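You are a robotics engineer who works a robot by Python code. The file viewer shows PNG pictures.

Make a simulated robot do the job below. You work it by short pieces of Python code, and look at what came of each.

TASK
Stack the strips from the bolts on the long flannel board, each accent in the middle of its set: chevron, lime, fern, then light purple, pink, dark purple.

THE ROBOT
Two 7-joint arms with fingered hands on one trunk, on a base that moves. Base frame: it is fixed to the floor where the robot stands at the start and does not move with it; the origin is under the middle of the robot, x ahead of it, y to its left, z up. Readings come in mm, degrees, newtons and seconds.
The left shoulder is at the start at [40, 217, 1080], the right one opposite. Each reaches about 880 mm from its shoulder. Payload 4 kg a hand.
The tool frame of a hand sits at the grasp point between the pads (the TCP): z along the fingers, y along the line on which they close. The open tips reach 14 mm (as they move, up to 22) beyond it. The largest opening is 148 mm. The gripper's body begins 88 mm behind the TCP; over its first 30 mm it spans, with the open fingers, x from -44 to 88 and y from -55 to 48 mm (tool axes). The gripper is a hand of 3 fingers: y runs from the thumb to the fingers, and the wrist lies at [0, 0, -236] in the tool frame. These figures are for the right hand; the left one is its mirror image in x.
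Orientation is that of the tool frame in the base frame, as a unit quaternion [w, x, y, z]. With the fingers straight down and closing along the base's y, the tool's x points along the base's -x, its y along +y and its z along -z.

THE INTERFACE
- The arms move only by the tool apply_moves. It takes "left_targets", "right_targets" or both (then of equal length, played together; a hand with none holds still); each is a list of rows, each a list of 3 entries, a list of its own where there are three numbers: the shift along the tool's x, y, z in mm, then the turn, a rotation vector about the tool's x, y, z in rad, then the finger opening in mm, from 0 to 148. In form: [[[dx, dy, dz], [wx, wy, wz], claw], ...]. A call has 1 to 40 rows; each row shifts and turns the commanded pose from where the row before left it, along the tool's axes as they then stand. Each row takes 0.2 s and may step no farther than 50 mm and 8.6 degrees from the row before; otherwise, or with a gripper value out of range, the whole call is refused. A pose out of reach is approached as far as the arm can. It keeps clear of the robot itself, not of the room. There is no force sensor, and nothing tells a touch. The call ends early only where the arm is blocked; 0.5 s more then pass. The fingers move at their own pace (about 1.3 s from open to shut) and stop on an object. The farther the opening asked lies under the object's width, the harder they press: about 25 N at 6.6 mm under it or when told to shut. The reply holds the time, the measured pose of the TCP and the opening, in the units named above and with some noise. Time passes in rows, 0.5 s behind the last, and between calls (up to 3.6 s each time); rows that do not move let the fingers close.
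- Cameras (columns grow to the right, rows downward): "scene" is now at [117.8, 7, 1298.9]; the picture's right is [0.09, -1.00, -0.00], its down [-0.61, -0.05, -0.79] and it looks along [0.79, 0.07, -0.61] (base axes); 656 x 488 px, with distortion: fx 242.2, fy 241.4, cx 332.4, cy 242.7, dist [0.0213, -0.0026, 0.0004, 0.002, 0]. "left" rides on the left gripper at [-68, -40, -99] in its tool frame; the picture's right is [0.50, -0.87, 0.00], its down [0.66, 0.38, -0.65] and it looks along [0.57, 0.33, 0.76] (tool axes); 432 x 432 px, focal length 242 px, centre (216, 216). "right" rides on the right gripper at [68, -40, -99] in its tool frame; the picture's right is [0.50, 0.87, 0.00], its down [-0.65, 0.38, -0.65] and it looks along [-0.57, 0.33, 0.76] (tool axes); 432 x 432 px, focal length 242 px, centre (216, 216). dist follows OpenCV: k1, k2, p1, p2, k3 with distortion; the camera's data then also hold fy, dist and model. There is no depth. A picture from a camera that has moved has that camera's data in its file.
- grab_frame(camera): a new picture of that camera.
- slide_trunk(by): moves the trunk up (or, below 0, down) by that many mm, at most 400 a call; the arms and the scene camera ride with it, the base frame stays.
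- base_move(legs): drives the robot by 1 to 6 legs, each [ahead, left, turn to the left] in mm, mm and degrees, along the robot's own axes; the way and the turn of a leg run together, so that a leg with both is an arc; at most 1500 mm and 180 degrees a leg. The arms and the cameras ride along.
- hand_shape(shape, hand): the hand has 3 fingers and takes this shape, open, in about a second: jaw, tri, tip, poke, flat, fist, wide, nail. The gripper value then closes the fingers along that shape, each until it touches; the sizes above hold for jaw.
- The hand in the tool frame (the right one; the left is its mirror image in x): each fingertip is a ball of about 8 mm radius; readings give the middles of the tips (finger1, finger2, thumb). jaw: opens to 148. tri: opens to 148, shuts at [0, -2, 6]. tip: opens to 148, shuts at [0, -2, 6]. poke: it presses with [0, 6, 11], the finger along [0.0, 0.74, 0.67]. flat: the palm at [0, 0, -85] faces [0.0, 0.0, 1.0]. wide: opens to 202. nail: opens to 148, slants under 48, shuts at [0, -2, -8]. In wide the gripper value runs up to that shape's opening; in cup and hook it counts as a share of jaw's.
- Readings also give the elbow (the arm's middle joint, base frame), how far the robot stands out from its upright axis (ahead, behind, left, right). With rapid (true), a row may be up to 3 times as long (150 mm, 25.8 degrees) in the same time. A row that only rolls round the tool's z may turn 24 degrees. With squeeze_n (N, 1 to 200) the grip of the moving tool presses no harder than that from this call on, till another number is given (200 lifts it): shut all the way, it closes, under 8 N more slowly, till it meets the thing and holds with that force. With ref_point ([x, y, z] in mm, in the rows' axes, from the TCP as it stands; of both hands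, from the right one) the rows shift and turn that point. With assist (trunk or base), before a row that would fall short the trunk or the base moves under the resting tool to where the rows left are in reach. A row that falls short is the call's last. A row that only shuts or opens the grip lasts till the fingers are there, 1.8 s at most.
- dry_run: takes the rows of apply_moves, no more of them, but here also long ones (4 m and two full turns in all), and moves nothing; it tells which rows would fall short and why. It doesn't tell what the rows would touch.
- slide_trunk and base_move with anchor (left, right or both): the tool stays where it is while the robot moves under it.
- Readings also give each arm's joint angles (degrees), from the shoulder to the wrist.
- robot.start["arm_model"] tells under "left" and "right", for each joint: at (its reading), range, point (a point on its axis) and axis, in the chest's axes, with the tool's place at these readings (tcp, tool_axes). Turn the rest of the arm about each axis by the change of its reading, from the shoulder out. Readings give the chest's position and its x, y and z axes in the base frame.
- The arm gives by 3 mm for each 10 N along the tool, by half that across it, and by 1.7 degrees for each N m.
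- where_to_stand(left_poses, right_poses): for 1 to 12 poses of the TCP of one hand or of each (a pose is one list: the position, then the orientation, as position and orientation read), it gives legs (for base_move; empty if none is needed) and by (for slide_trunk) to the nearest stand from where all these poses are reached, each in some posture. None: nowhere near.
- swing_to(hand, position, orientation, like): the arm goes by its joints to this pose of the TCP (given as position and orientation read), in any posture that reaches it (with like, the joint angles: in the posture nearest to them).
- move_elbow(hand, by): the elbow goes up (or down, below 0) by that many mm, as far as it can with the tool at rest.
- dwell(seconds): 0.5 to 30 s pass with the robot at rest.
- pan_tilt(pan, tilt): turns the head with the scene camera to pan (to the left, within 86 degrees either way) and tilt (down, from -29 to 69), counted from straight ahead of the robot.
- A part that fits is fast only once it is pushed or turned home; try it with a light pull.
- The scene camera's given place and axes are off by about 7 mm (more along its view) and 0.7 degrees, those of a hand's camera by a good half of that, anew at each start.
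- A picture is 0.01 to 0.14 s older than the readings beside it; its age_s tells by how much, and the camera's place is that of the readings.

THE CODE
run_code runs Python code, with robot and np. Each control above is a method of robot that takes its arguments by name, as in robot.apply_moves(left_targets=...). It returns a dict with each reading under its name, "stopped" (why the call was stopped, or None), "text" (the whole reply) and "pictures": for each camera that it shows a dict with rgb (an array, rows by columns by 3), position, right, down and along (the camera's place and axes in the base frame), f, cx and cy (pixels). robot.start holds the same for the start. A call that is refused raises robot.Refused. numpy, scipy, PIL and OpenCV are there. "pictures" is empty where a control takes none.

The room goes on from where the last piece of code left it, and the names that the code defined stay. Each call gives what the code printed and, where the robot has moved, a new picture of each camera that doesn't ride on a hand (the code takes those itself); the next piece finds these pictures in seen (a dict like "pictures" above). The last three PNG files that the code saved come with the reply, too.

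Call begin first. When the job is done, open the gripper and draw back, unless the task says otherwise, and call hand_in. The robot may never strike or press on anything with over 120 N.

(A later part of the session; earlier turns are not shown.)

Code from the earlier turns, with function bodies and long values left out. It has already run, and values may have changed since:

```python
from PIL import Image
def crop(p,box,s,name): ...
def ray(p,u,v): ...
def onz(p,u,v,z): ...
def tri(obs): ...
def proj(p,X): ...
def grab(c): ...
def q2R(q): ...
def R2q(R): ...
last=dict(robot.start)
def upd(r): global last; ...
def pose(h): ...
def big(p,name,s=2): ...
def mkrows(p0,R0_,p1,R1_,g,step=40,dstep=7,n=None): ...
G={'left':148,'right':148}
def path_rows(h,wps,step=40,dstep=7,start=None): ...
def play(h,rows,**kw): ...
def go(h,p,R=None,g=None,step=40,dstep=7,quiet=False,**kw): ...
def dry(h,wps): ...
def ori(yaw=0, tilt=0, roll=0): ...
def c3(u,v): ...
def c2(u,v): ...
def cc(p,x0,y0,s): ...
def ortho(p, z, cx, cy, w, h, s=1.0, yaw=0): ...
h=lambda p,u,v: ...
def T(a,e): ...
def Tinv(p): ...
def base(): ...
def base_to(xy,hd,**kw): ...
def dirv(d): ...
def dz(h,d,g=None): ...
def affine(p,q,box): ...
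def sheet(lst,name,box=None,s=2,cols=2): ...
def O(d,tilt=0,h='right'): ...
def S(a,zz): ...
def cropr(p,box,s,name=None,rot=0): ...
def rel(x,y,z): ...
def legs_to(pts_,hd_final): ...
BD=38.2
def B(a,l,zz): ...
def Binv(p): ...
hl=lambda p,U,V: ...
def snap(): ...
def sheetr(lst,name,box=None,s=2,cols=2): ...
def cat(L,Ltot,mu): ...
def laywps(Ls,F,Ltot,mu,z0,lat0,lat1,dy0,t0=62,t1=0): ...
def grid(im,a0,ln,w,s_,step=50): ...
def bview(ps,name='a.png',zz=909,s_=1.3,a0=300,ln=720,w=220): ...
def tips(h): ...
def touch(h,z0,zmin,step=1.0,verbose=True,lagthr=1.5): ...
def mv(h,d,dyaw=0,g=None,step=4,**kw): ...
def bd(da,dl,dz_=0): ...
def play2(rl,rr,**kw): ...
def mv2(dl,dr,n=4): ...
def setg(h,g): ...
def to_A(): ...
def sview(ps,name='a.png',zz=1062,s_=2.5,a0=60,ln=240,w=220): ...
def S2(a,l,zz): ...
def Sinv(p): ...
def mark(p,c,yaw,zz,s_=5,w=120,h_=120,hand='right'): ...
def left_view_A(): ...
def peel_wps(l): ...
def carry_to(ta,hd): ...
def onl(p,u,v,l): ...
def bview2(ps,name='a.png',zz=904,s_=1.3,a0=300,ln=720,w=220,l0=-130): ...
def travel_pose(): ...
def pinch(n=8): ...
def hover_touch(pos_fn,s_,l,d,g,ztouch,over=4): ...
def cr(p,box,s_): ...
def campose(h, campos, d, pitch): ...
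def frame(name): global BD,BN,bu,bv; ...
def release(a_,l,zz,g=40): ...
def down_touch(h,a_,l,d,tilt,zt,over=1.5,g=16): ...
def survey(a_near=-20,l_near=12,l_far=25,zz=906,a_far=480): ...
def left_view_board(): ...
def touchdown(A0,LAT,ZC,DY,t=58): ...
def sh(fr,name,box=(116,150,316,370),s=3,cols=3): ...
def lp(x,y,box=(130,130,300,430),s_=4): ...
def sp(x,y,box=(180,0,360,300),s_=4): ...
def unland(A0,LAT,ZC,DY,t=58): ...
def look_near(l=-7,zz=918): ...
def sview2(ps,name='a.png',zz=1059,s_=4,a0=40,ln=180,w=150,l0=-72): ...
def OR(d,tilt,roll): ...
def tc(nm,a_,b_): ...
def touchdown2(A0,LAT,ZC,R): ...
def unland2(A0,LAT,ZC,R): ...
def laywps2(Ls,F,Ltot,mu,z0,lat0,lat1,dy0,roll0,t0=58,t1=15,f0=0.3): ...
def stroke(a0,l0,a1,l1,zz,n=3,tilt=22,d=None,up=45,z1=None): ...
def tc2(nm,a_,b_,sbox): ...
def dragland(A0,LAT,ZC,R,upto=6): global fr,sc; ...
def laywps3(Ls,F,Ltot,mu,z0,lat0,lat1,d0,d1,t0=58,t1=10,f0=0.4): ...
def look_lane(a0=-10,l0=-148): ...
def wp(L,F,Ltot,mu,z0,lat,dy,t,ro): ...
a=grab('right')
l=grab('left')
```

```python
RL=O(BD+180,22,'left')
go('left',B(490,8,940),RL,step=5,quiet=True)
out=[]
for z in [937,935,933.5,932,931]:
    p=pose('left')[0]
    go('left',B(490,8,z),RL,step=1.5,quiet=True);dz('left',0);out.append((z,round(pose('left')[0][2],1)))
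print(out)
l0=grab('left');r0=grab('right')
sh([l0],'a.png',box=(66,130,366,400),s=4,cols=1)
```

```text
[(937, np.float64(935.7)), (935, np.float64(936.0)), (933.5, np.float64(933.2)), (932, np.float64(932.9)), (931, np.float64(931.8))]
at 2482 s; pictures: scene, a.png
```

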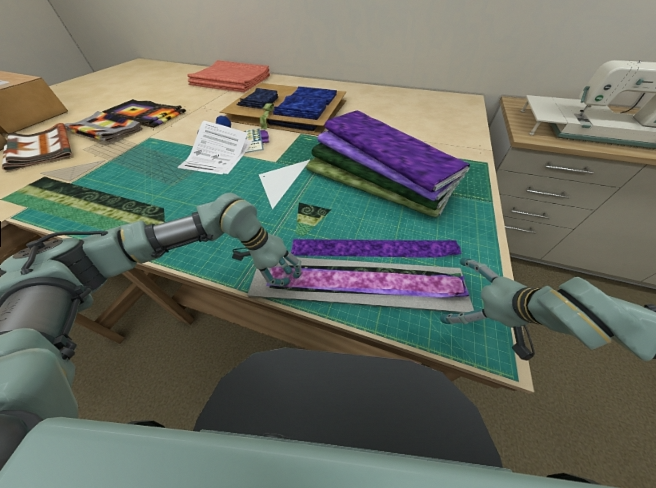

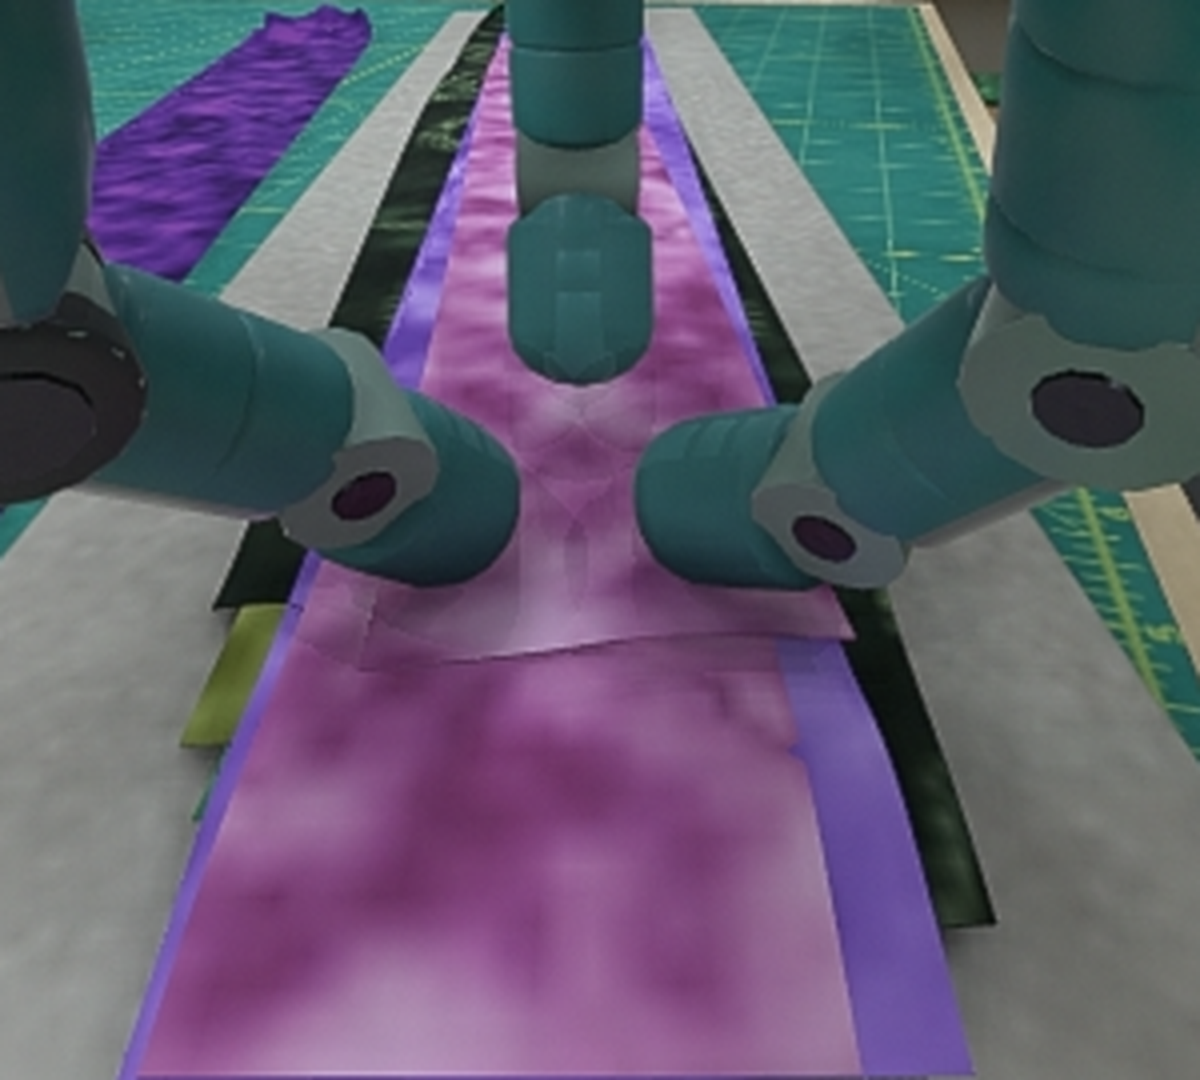

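```python
mv('left',bd(10,-2,0),step=1.5);print(Binv(pose('left')[0]))
l1=grab('left');r1=grab('right')
bview([l0,l1],'b.png',zz=916,s_=5,a0=530,ln=120,w=130)
sh([r0,r1],'a.png',box=(166,210,306,310),s=6,cols=2)
```

```text
[499.5   5.6 931.4]
at 2484 s; pictures: scene, b.png, a.png
```

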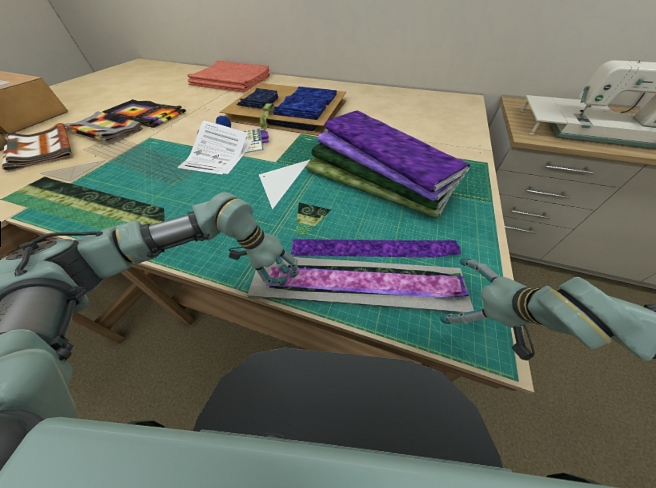

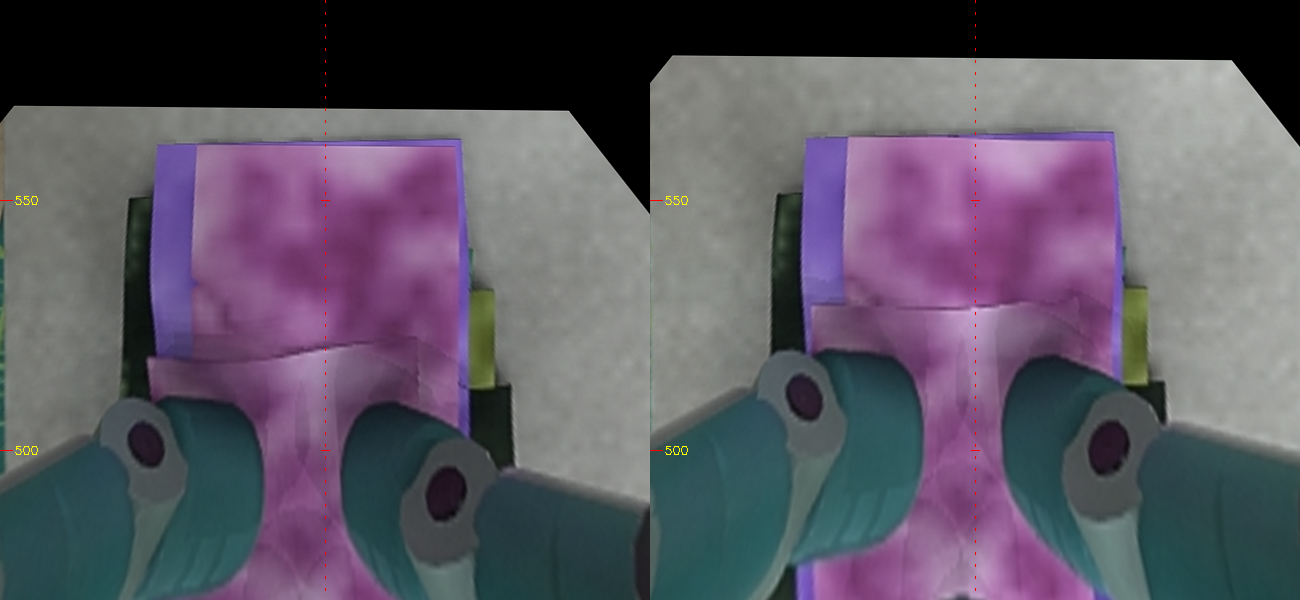

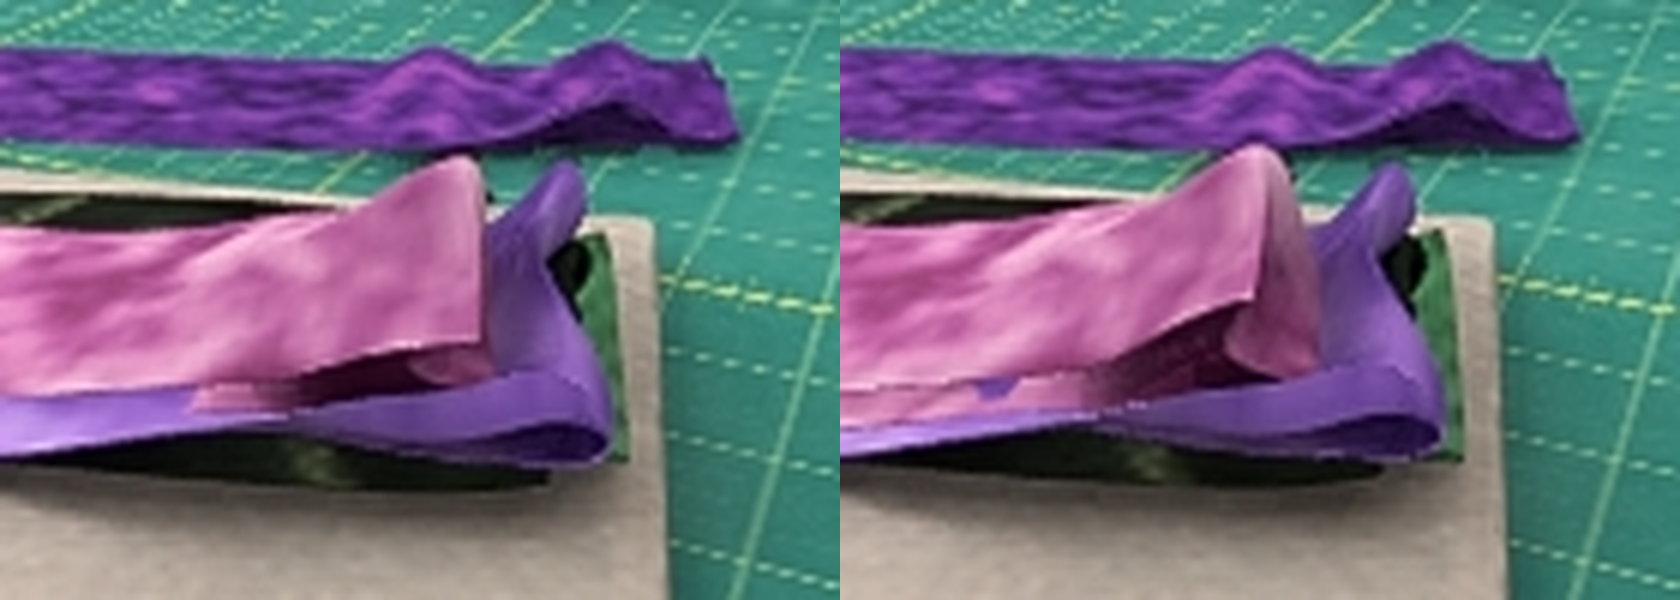

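```python
ls=[];rs=[]
for k in range(3):
    mv('left',bd(8,-2,0),step=1.5);print(Binv(pose('left')[0]))
    ls.append(grab('left'));rs.append(grab('right'))
bview(ls,'b.png',zz=916,s_=4,a0=545,ln=120,w=130)
sh(rs,'a.png',box=(166,210,306,310),s=4,cols=3)
```

```text
[507.6   3.6 931.6]
[513.8   1.2 931.6]
[523.2  -0.3 930. ]
at 2490 s; pictures: scene, b.png, a.png
```

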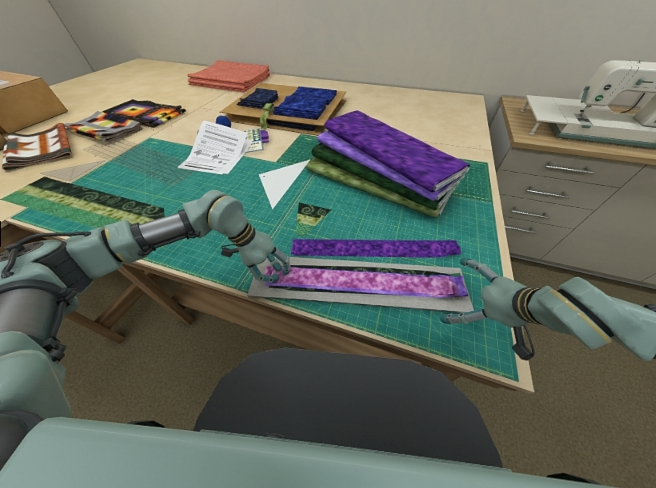

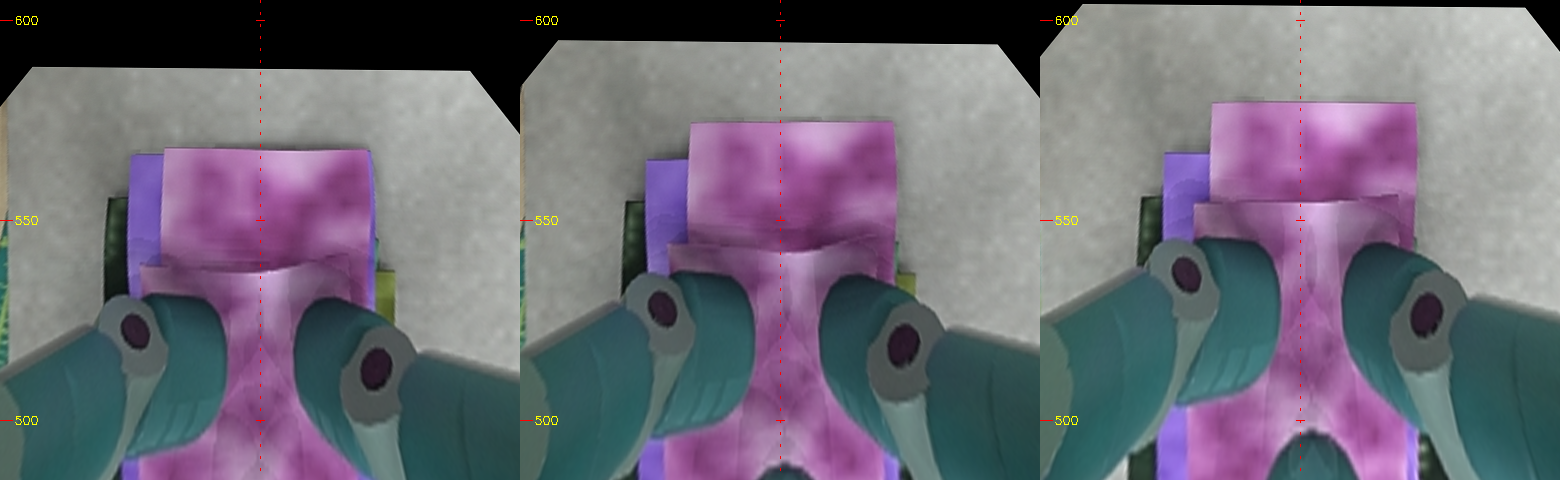

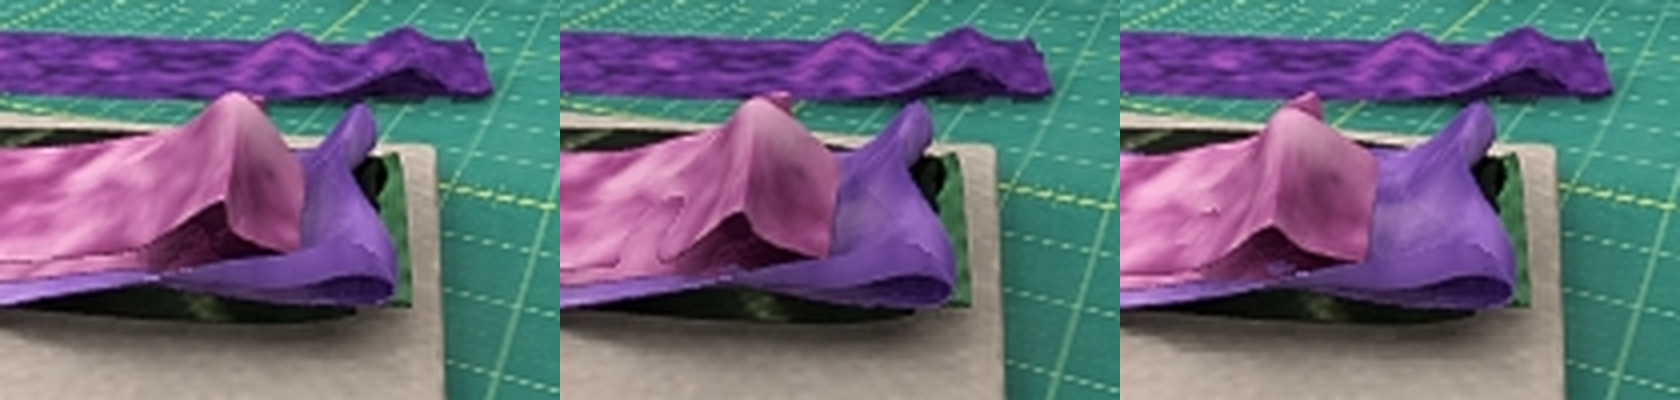

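```python
play('right',path_rows('right',[(B(-20,50,1020),O(BD-40,22),120),(B(-20,-2,990),O(BD,20),95)]))
go('right',B(-10,-2,972),O(BD,20),g=95,step=12,quiet=True);a=grab('right')
go('right',B(25,-2,990),O(BD,0),quiet=True);b=grab('right')
sh([a,b],'a.png',box=(116,130,316,330),s=4,cols=2)
bview([a,b],'b.png',zz=924,s_=4,a0=70,ln=200,w=150)
```

```text
at 2496 s; pictures: scene, a.png, b.png
```

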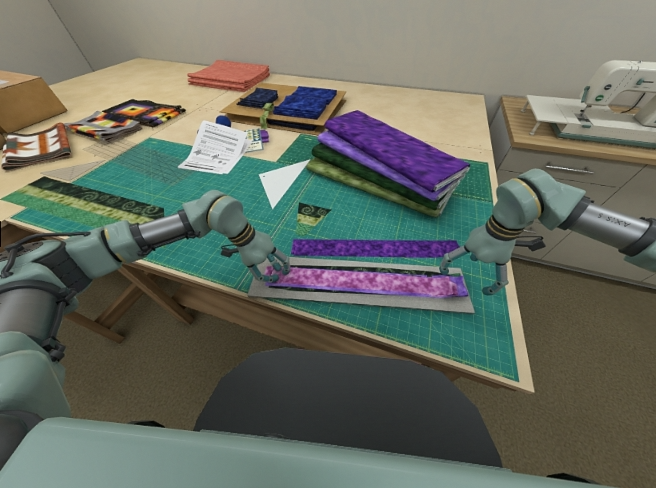

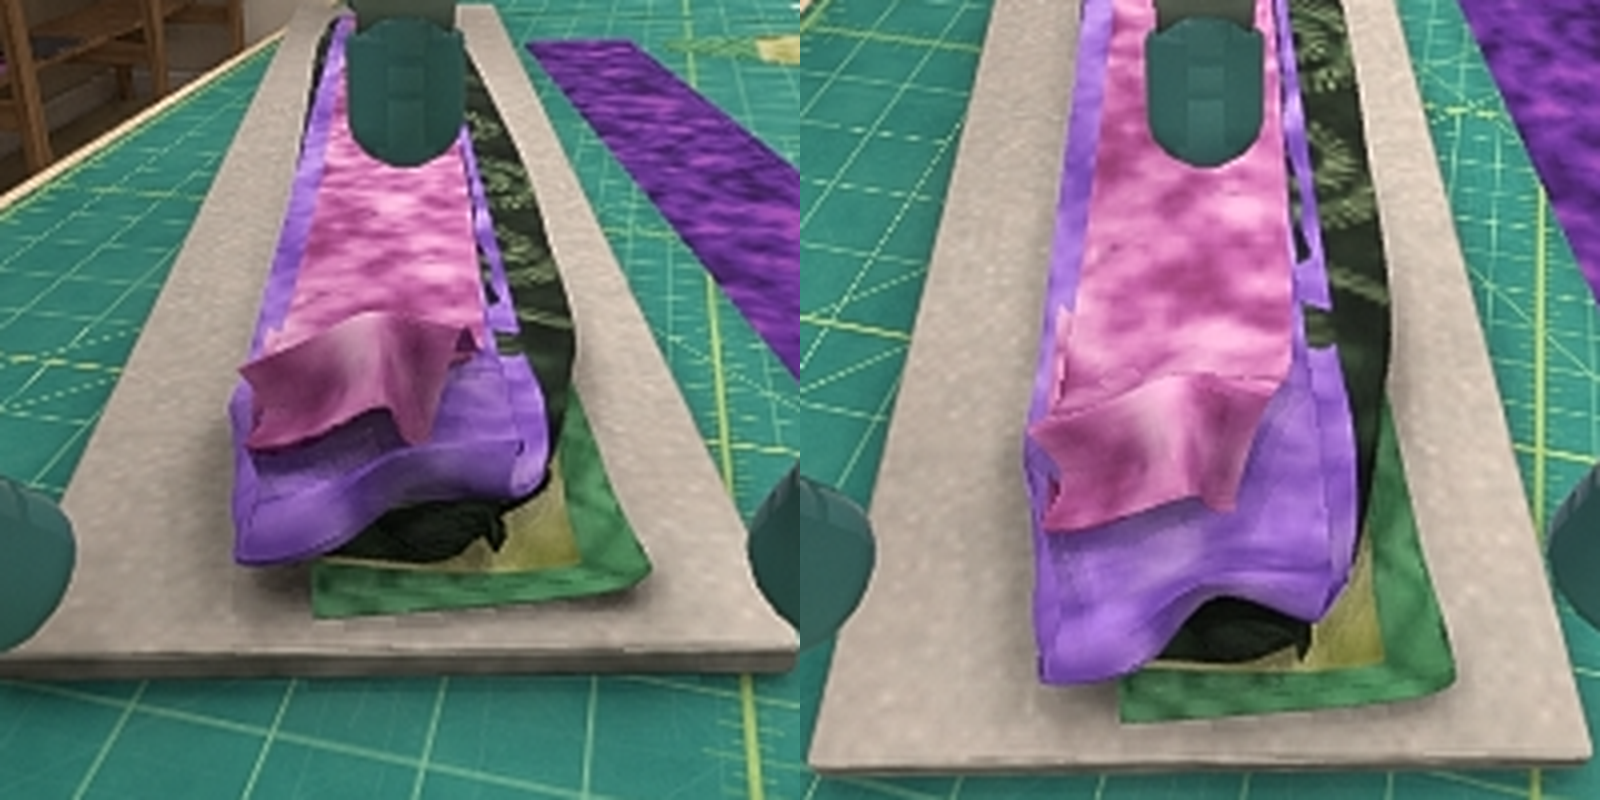

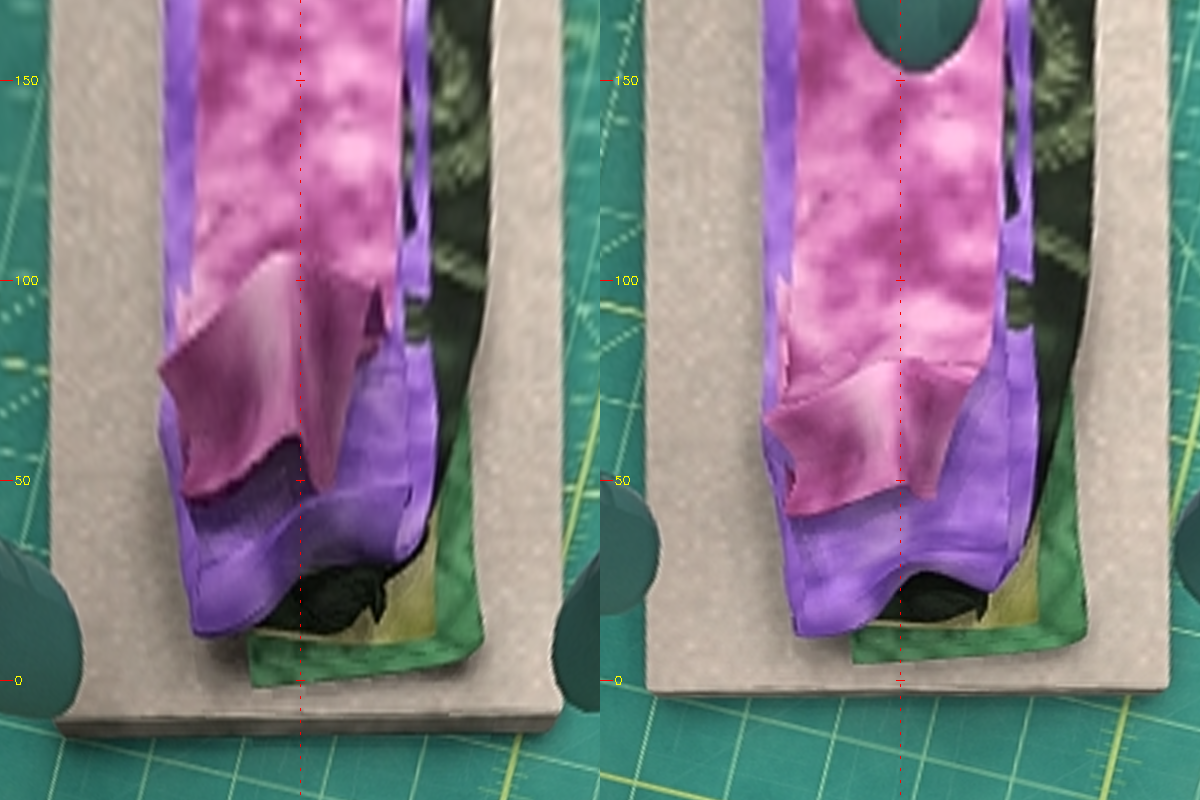

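```python
R=O(BD,22)
go('right',B(35,4,985),R,g=18,quiet=True);setg('right',18)
go('right',B(45,4,962),R,step=5,quiet=True)
print(Binv(pose('right')[0]),[Binv(np.array(t)) for t in last['right_fingertips']])
a=grab('right');sh([a],'a.png',box=(116,150,316,330),s=4,cols=1)
```

```text
[ 45.2   2.8 960.8] [array([-365.1,  346.7,    5.7]), array([-389.1,  365.3,    5.7]), array([-393.3,  334.7,    5.8])]
at 2500 s; pictures: scene, a.png
```

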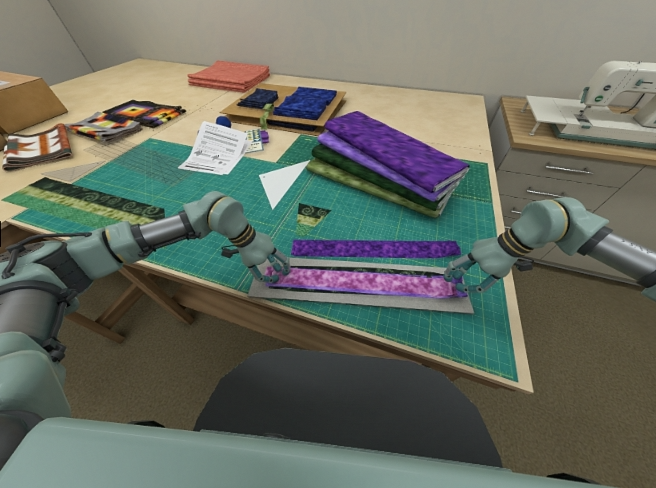

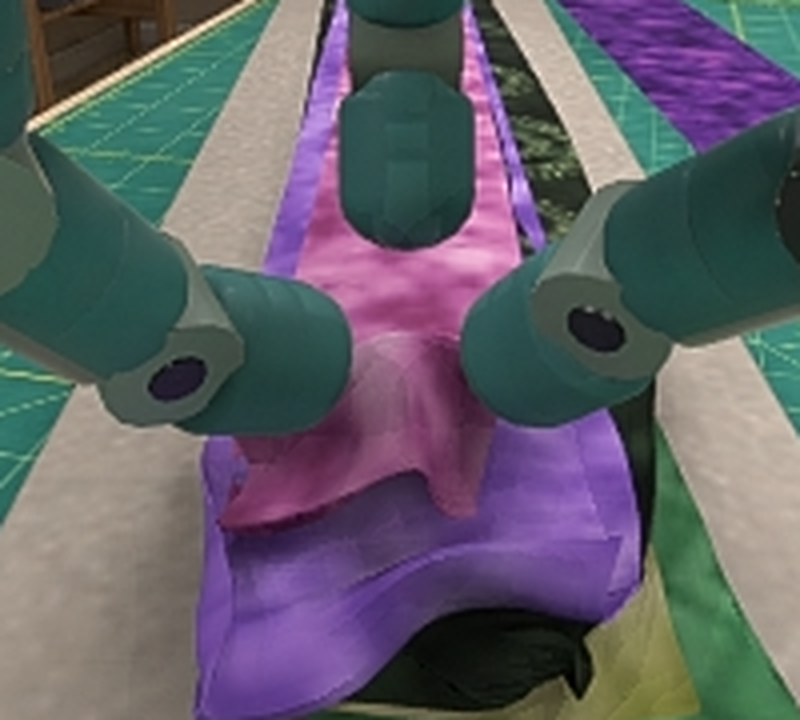

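```python
def btips(h='right'):
    p,R=pose(h);return [Binv(p+R.apply(t)) for t in last[h+'_fingertips']]
setg('right',10);print(btips())
fr=[]
for a_,z_ in [(47,950),(48,943),(48,937),(48,934)]:
    go('right',B(a_,6,z_),R,step=2,quiet=True);print(Binv(pose('right')[0]));fr.append(grab('right'))
print(btips())
sh(fr,'a.png',box=(116,170,316,330),s=4,cols=2)
```

```text
[array([ 41.9,  13.6, 954. ]), array([ 58.5,   4.1, 961.4]), array([ 41.2,  -7.4, 953.4])]
[ 47.3   6.1 951. ]
[ 48.1   4.4 942.6]
[ 47.3   8.7 938.5]
[ 48.    5.  932.3]
[array([ 43.8,  16. , 924. ]), array([ 60.7,   5. , 932.3]), array([ 44.4,  -5.4, 923.8])]
at 2506 s; pictures: scene, a.png
```

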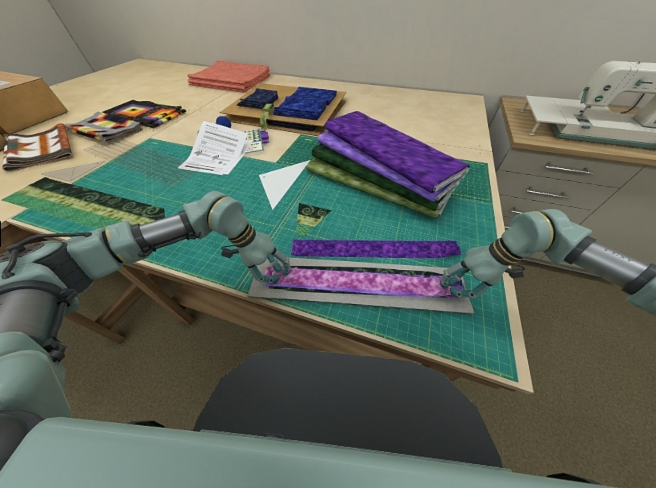

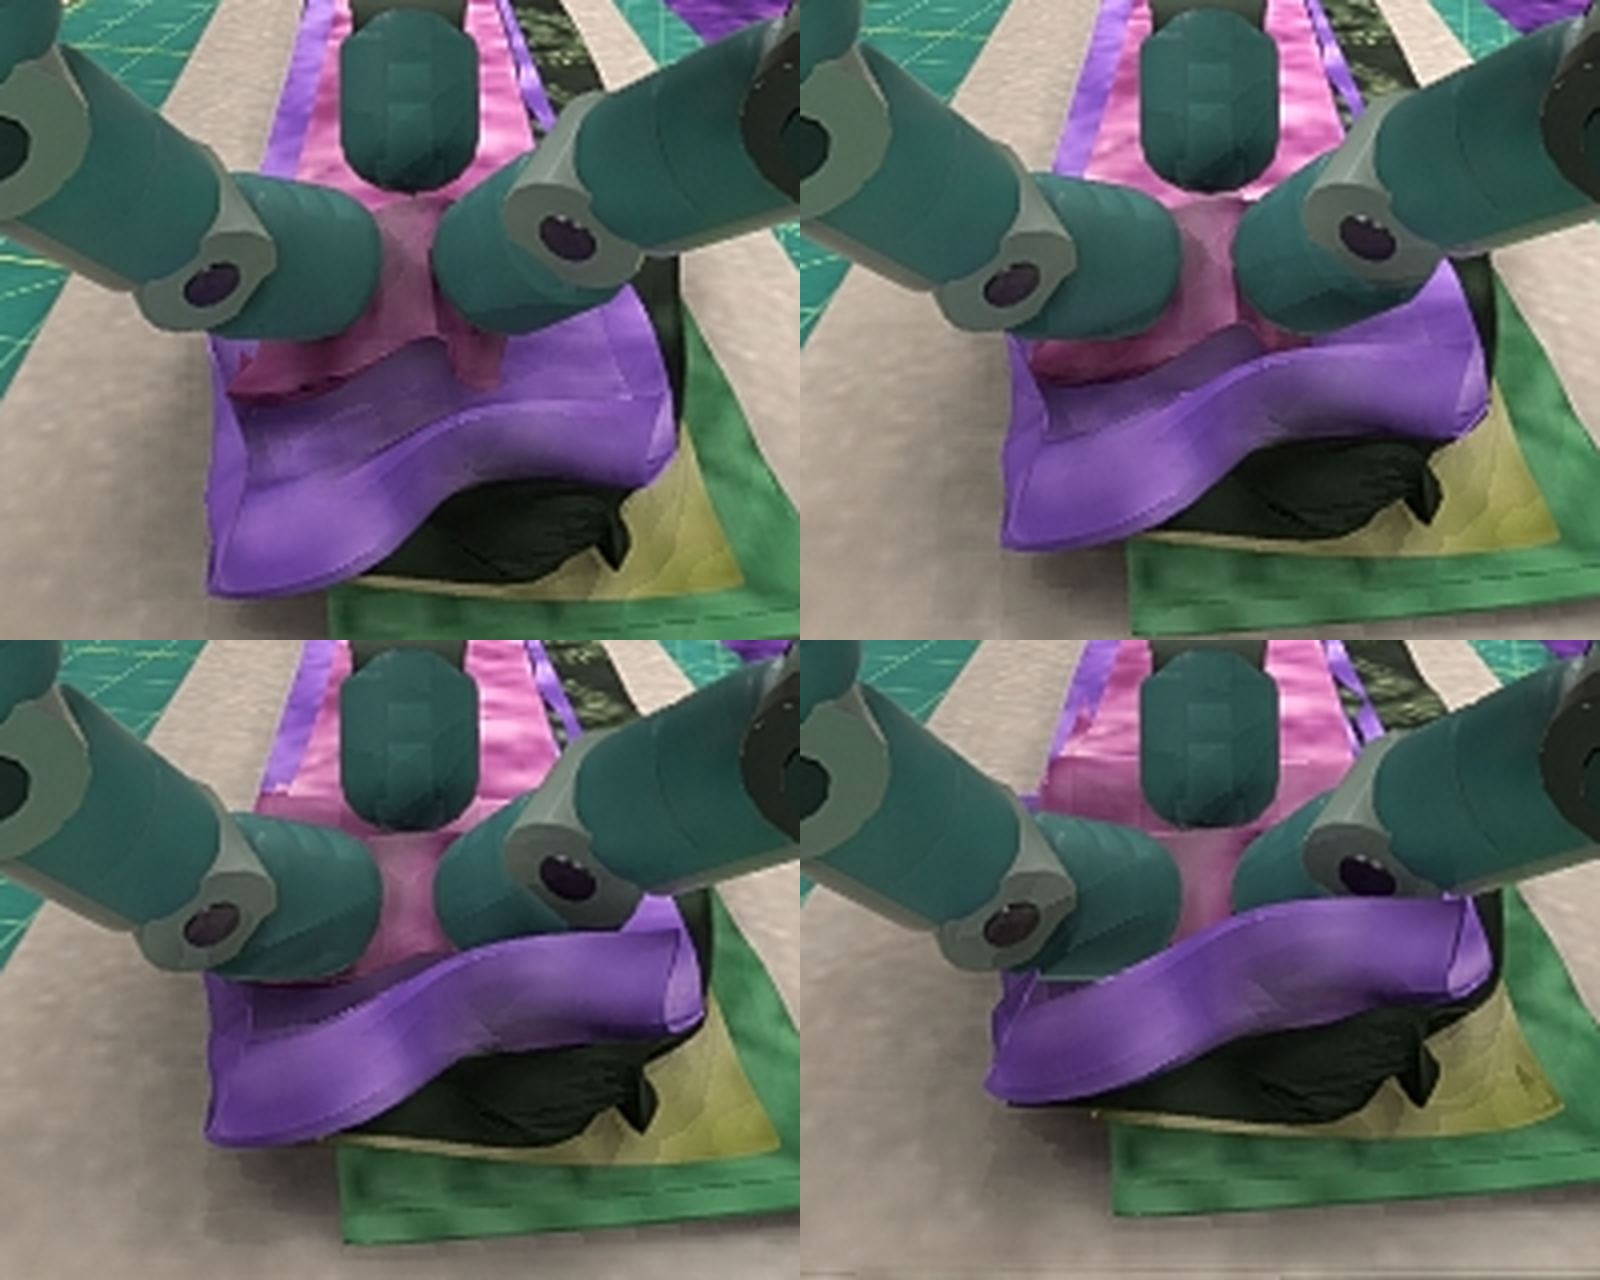

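```python
ls=[];rs=[]
for k in range(3):
    mv('left',bd(7,-0.5,-0.2),step=1.5);print(Binv(pose('left')[0]))
    if k==1: setg('right',20)
    ls.append(grab('left'));rs.append(grab('right'))
bview(ls,'b.png',zz=914,s_=4,a0=555,ln=120,w=130)
sh(rs,'a.png',box=(116,150,316,330),s=3,cols=3)
```

```text
[529.   -0.2 930.1]
[536.9  -2.7 930.7]
[544.2  -1.4 931.2]
at 2511 s; pictures: scene, b.png, a.png
```

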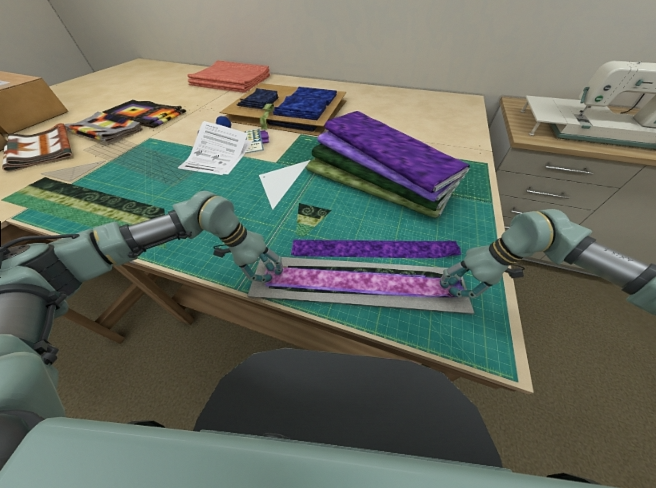

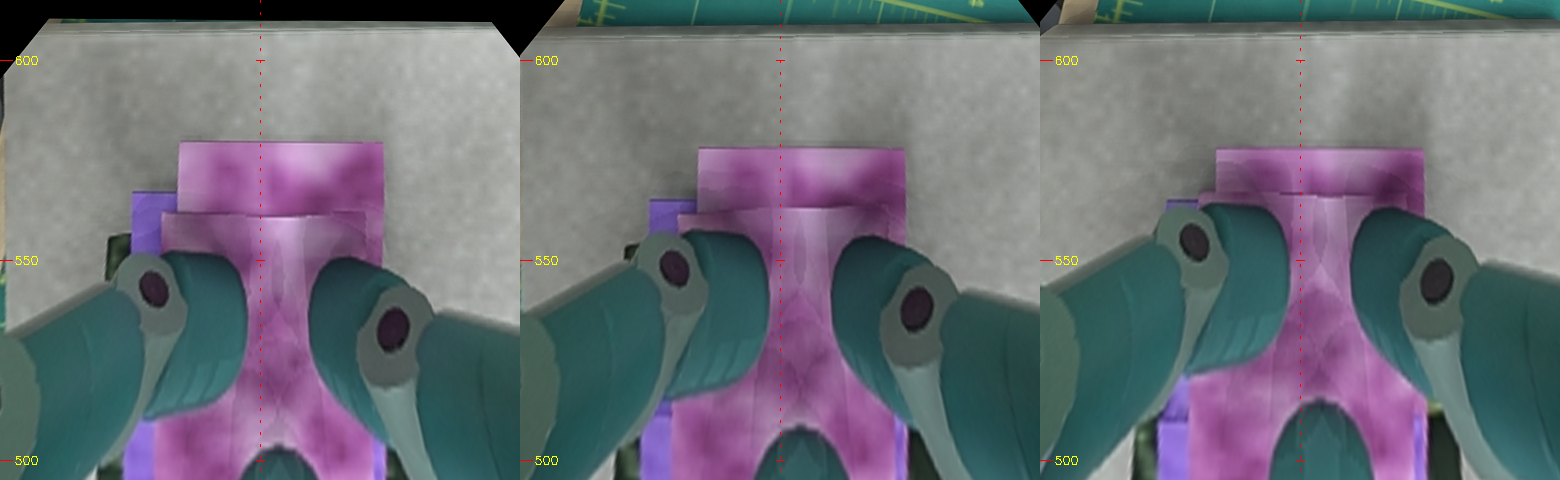

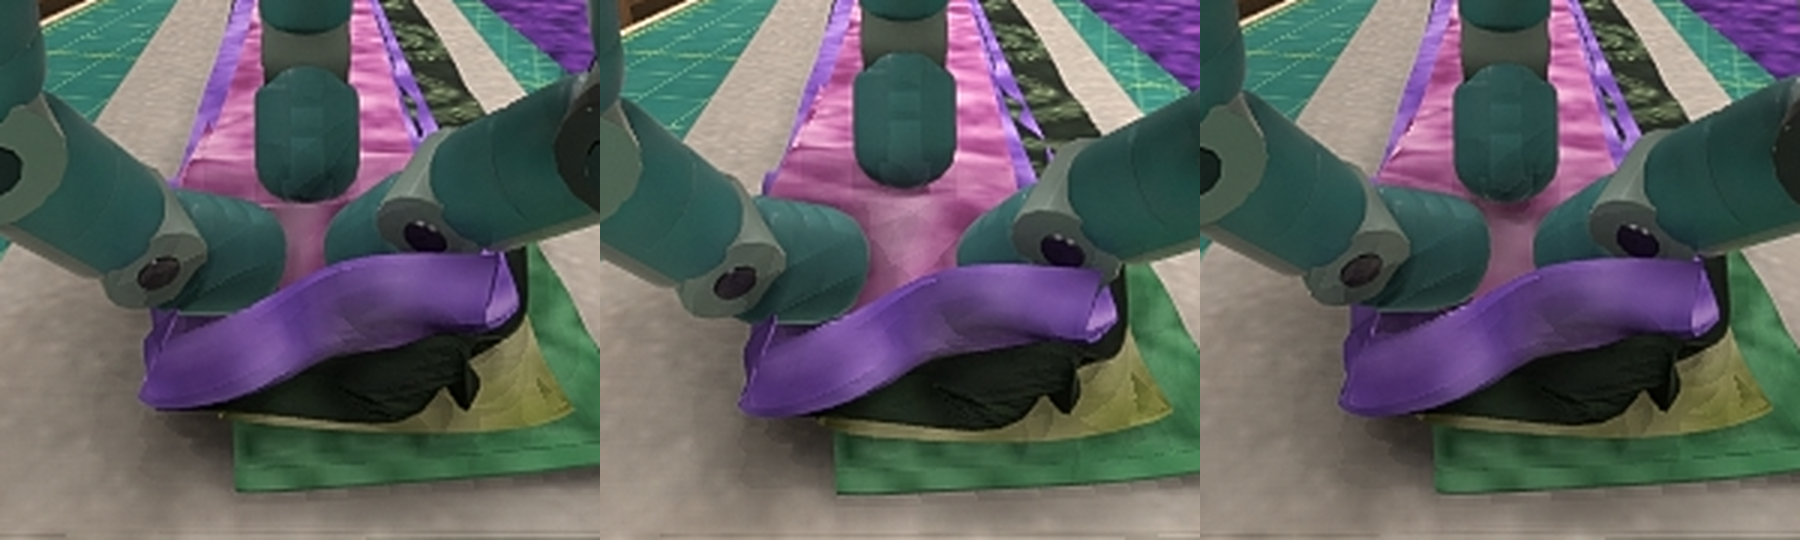

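```python
print(last['right_opening'],btips())
mv('left',[0,0,20],step=3)
mv('right',[0,0,1.5],step=1.5)
setg('right',34);print(last['right_opening'],btips());c=grab('right')
a,b=look_near(l=-2,zz=922)
```

```text
14.3 [array([ 43.9,  15.1, 925.1]), array([ 61.5,   3.8, 931.9]), array([ 43.8,  -7.5, 924.7])]
34.5 [array([ 39.3,  25.8, 924.4]), array([ 73.7,   4. , 937.2]), array([ 38.7, -16.3, 925.1])]
at 2520 s; pictures: scene, a.png, b.png
```

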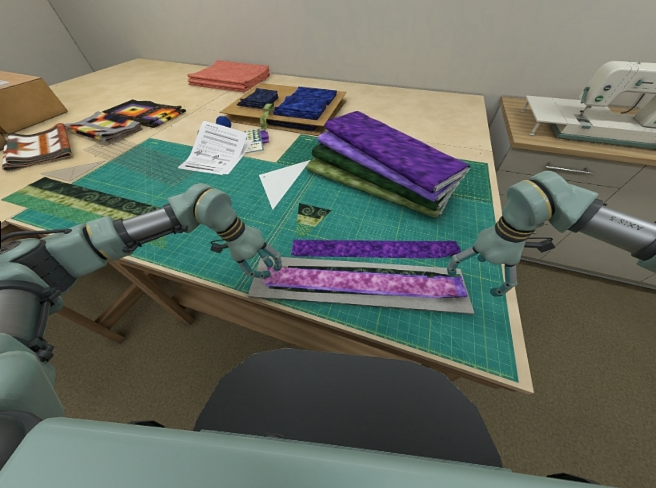

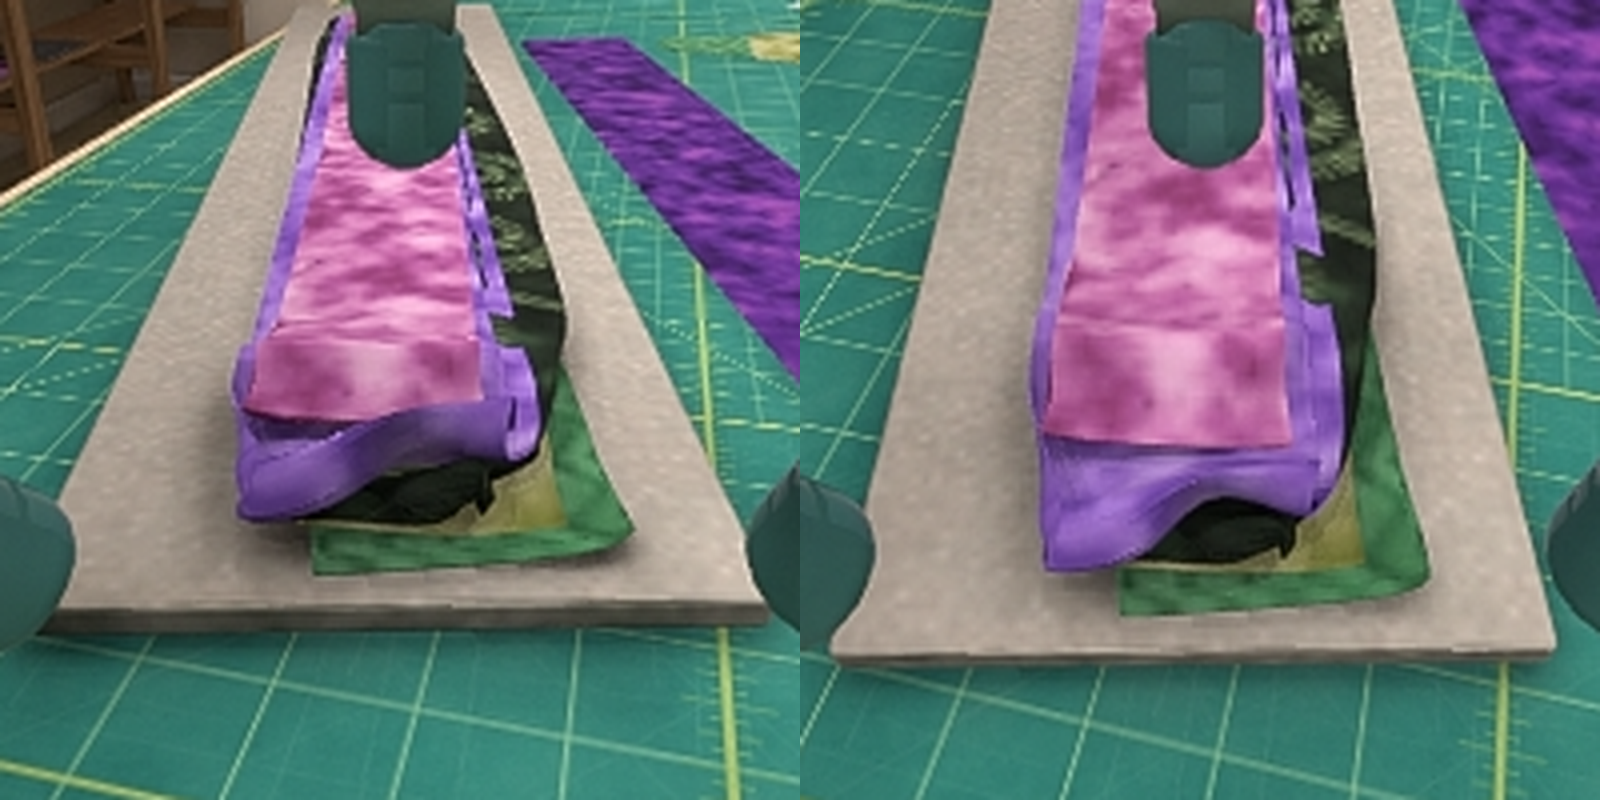

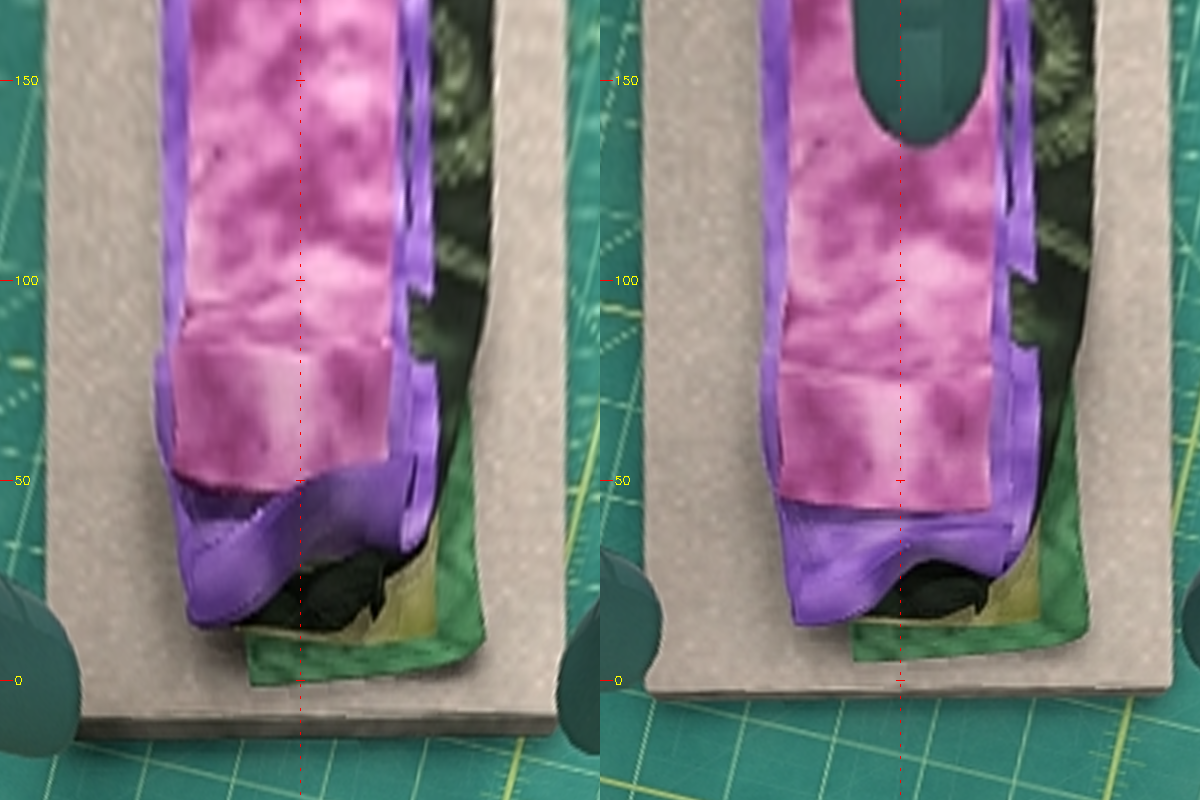

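```python
setg('left',100)
ls=[]
for a_ in [520,440,340]:
    go('left',B(a_,5,985),O(BD+180,-5,'left'),quiet=True);ls.append(grab('left'))
ims=[]
for p,a_ in zip(ls,[510,430,330]):
    bview([p],'b.png',zz=916,s_=5,a0=a_+10,ln=170,w=120);ims.append(np.array(Image.open('b.png')))
Image.fromarray(np.hstack(ims)).save('b.png')
```

```text
at 2525 s; pictures: scene, b.png
```

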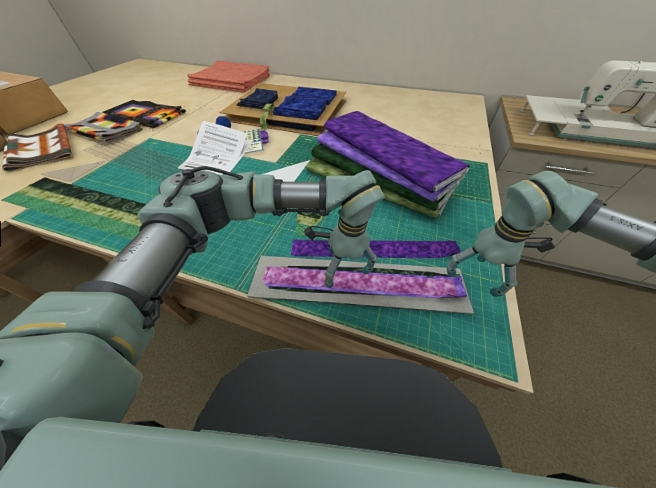

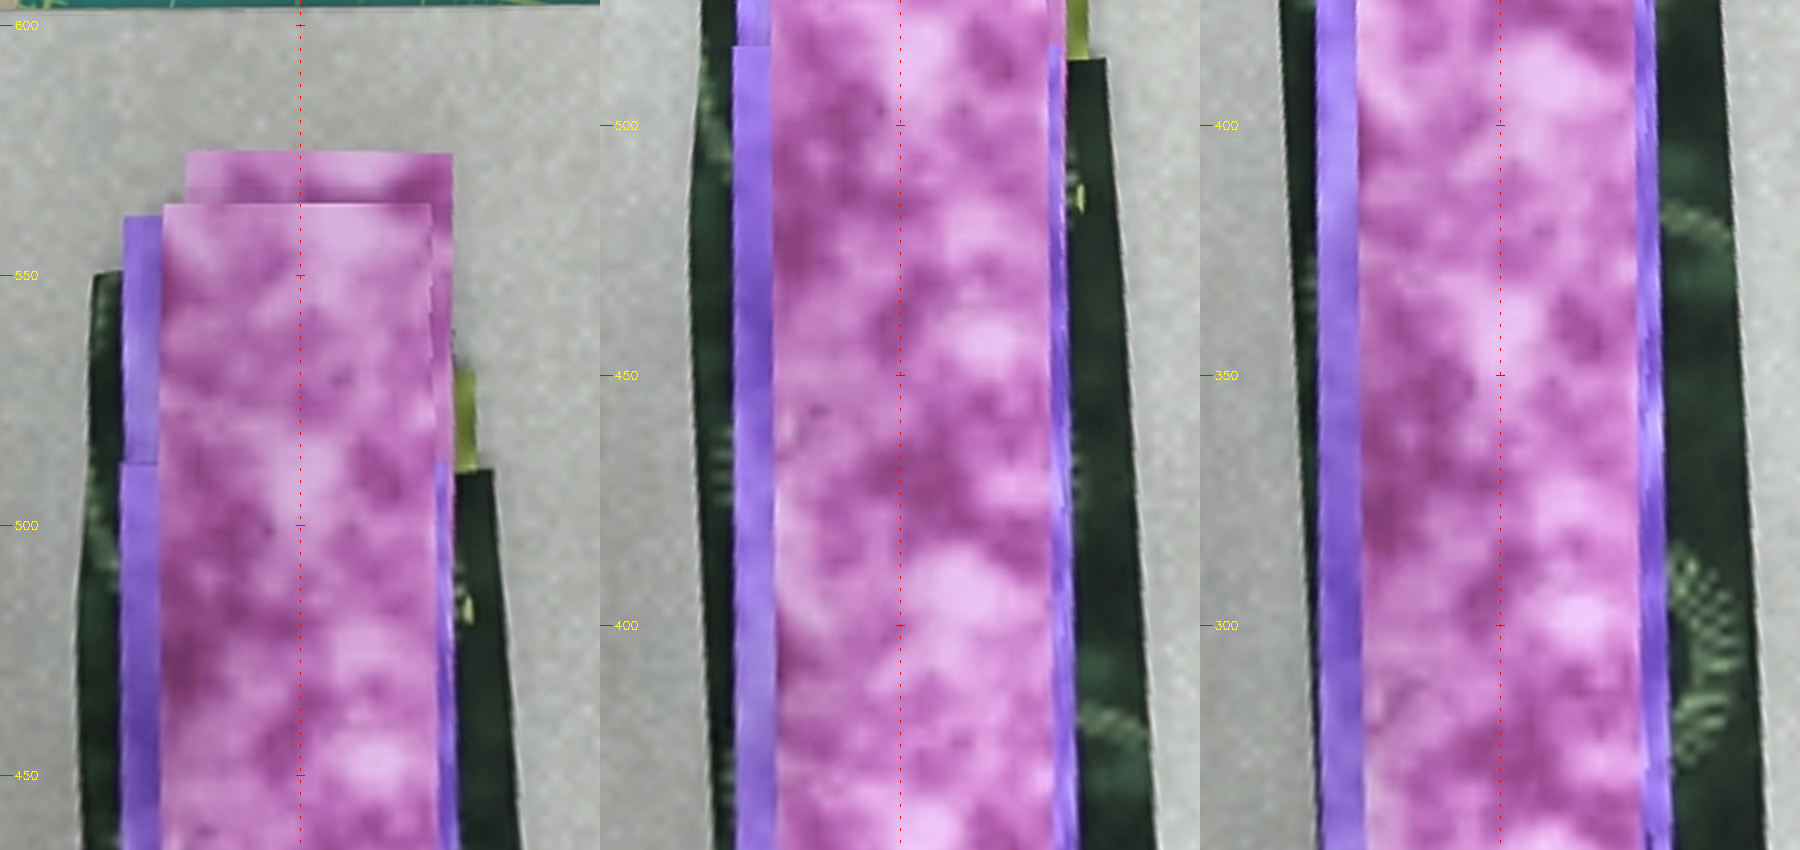

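```python
setg('left',18)
RL=O(BD+180,22,'left')
go('left',B(520,1,975),RL,quiet=True)
go('left',B(520,1,940),RL,step=6,quiet=True)
def lower_to(h,a_,l_,zs,R):
    out=[]
    go(h,B(a_,l_,zs[0]),R,step=2,quiet=True)
    for z0,z1 in zip(zs[:-1],zs[1:]):
        dz(h,z1-z0);out.append((z1,round(float(pose(h)[0][2]),1)))
    print(out)
lower_to('left',520,1,[936,934,932.5,931,930],RL)
l0=grab('left')
mv('left',bd(0,-7,0),step=1.5);print(Binv(pose('left')[0]))
l1=grab('left')
mv('left',[0,0,14],step=3)
go('left',B(490,45,944),RL,step=8,quiet=True);l2=grab('left')
bview([l0,l1,l2],'b.png',zz=916,s_=4,a0=530,ln=140,w=140)
```

```text
[(934, 934.4), (932.5, 932.6), (931, 931.5), (930, 931.5)]
[518.1  -8.5 931.7]
at 2539 s; pictures: scene, b.png
```

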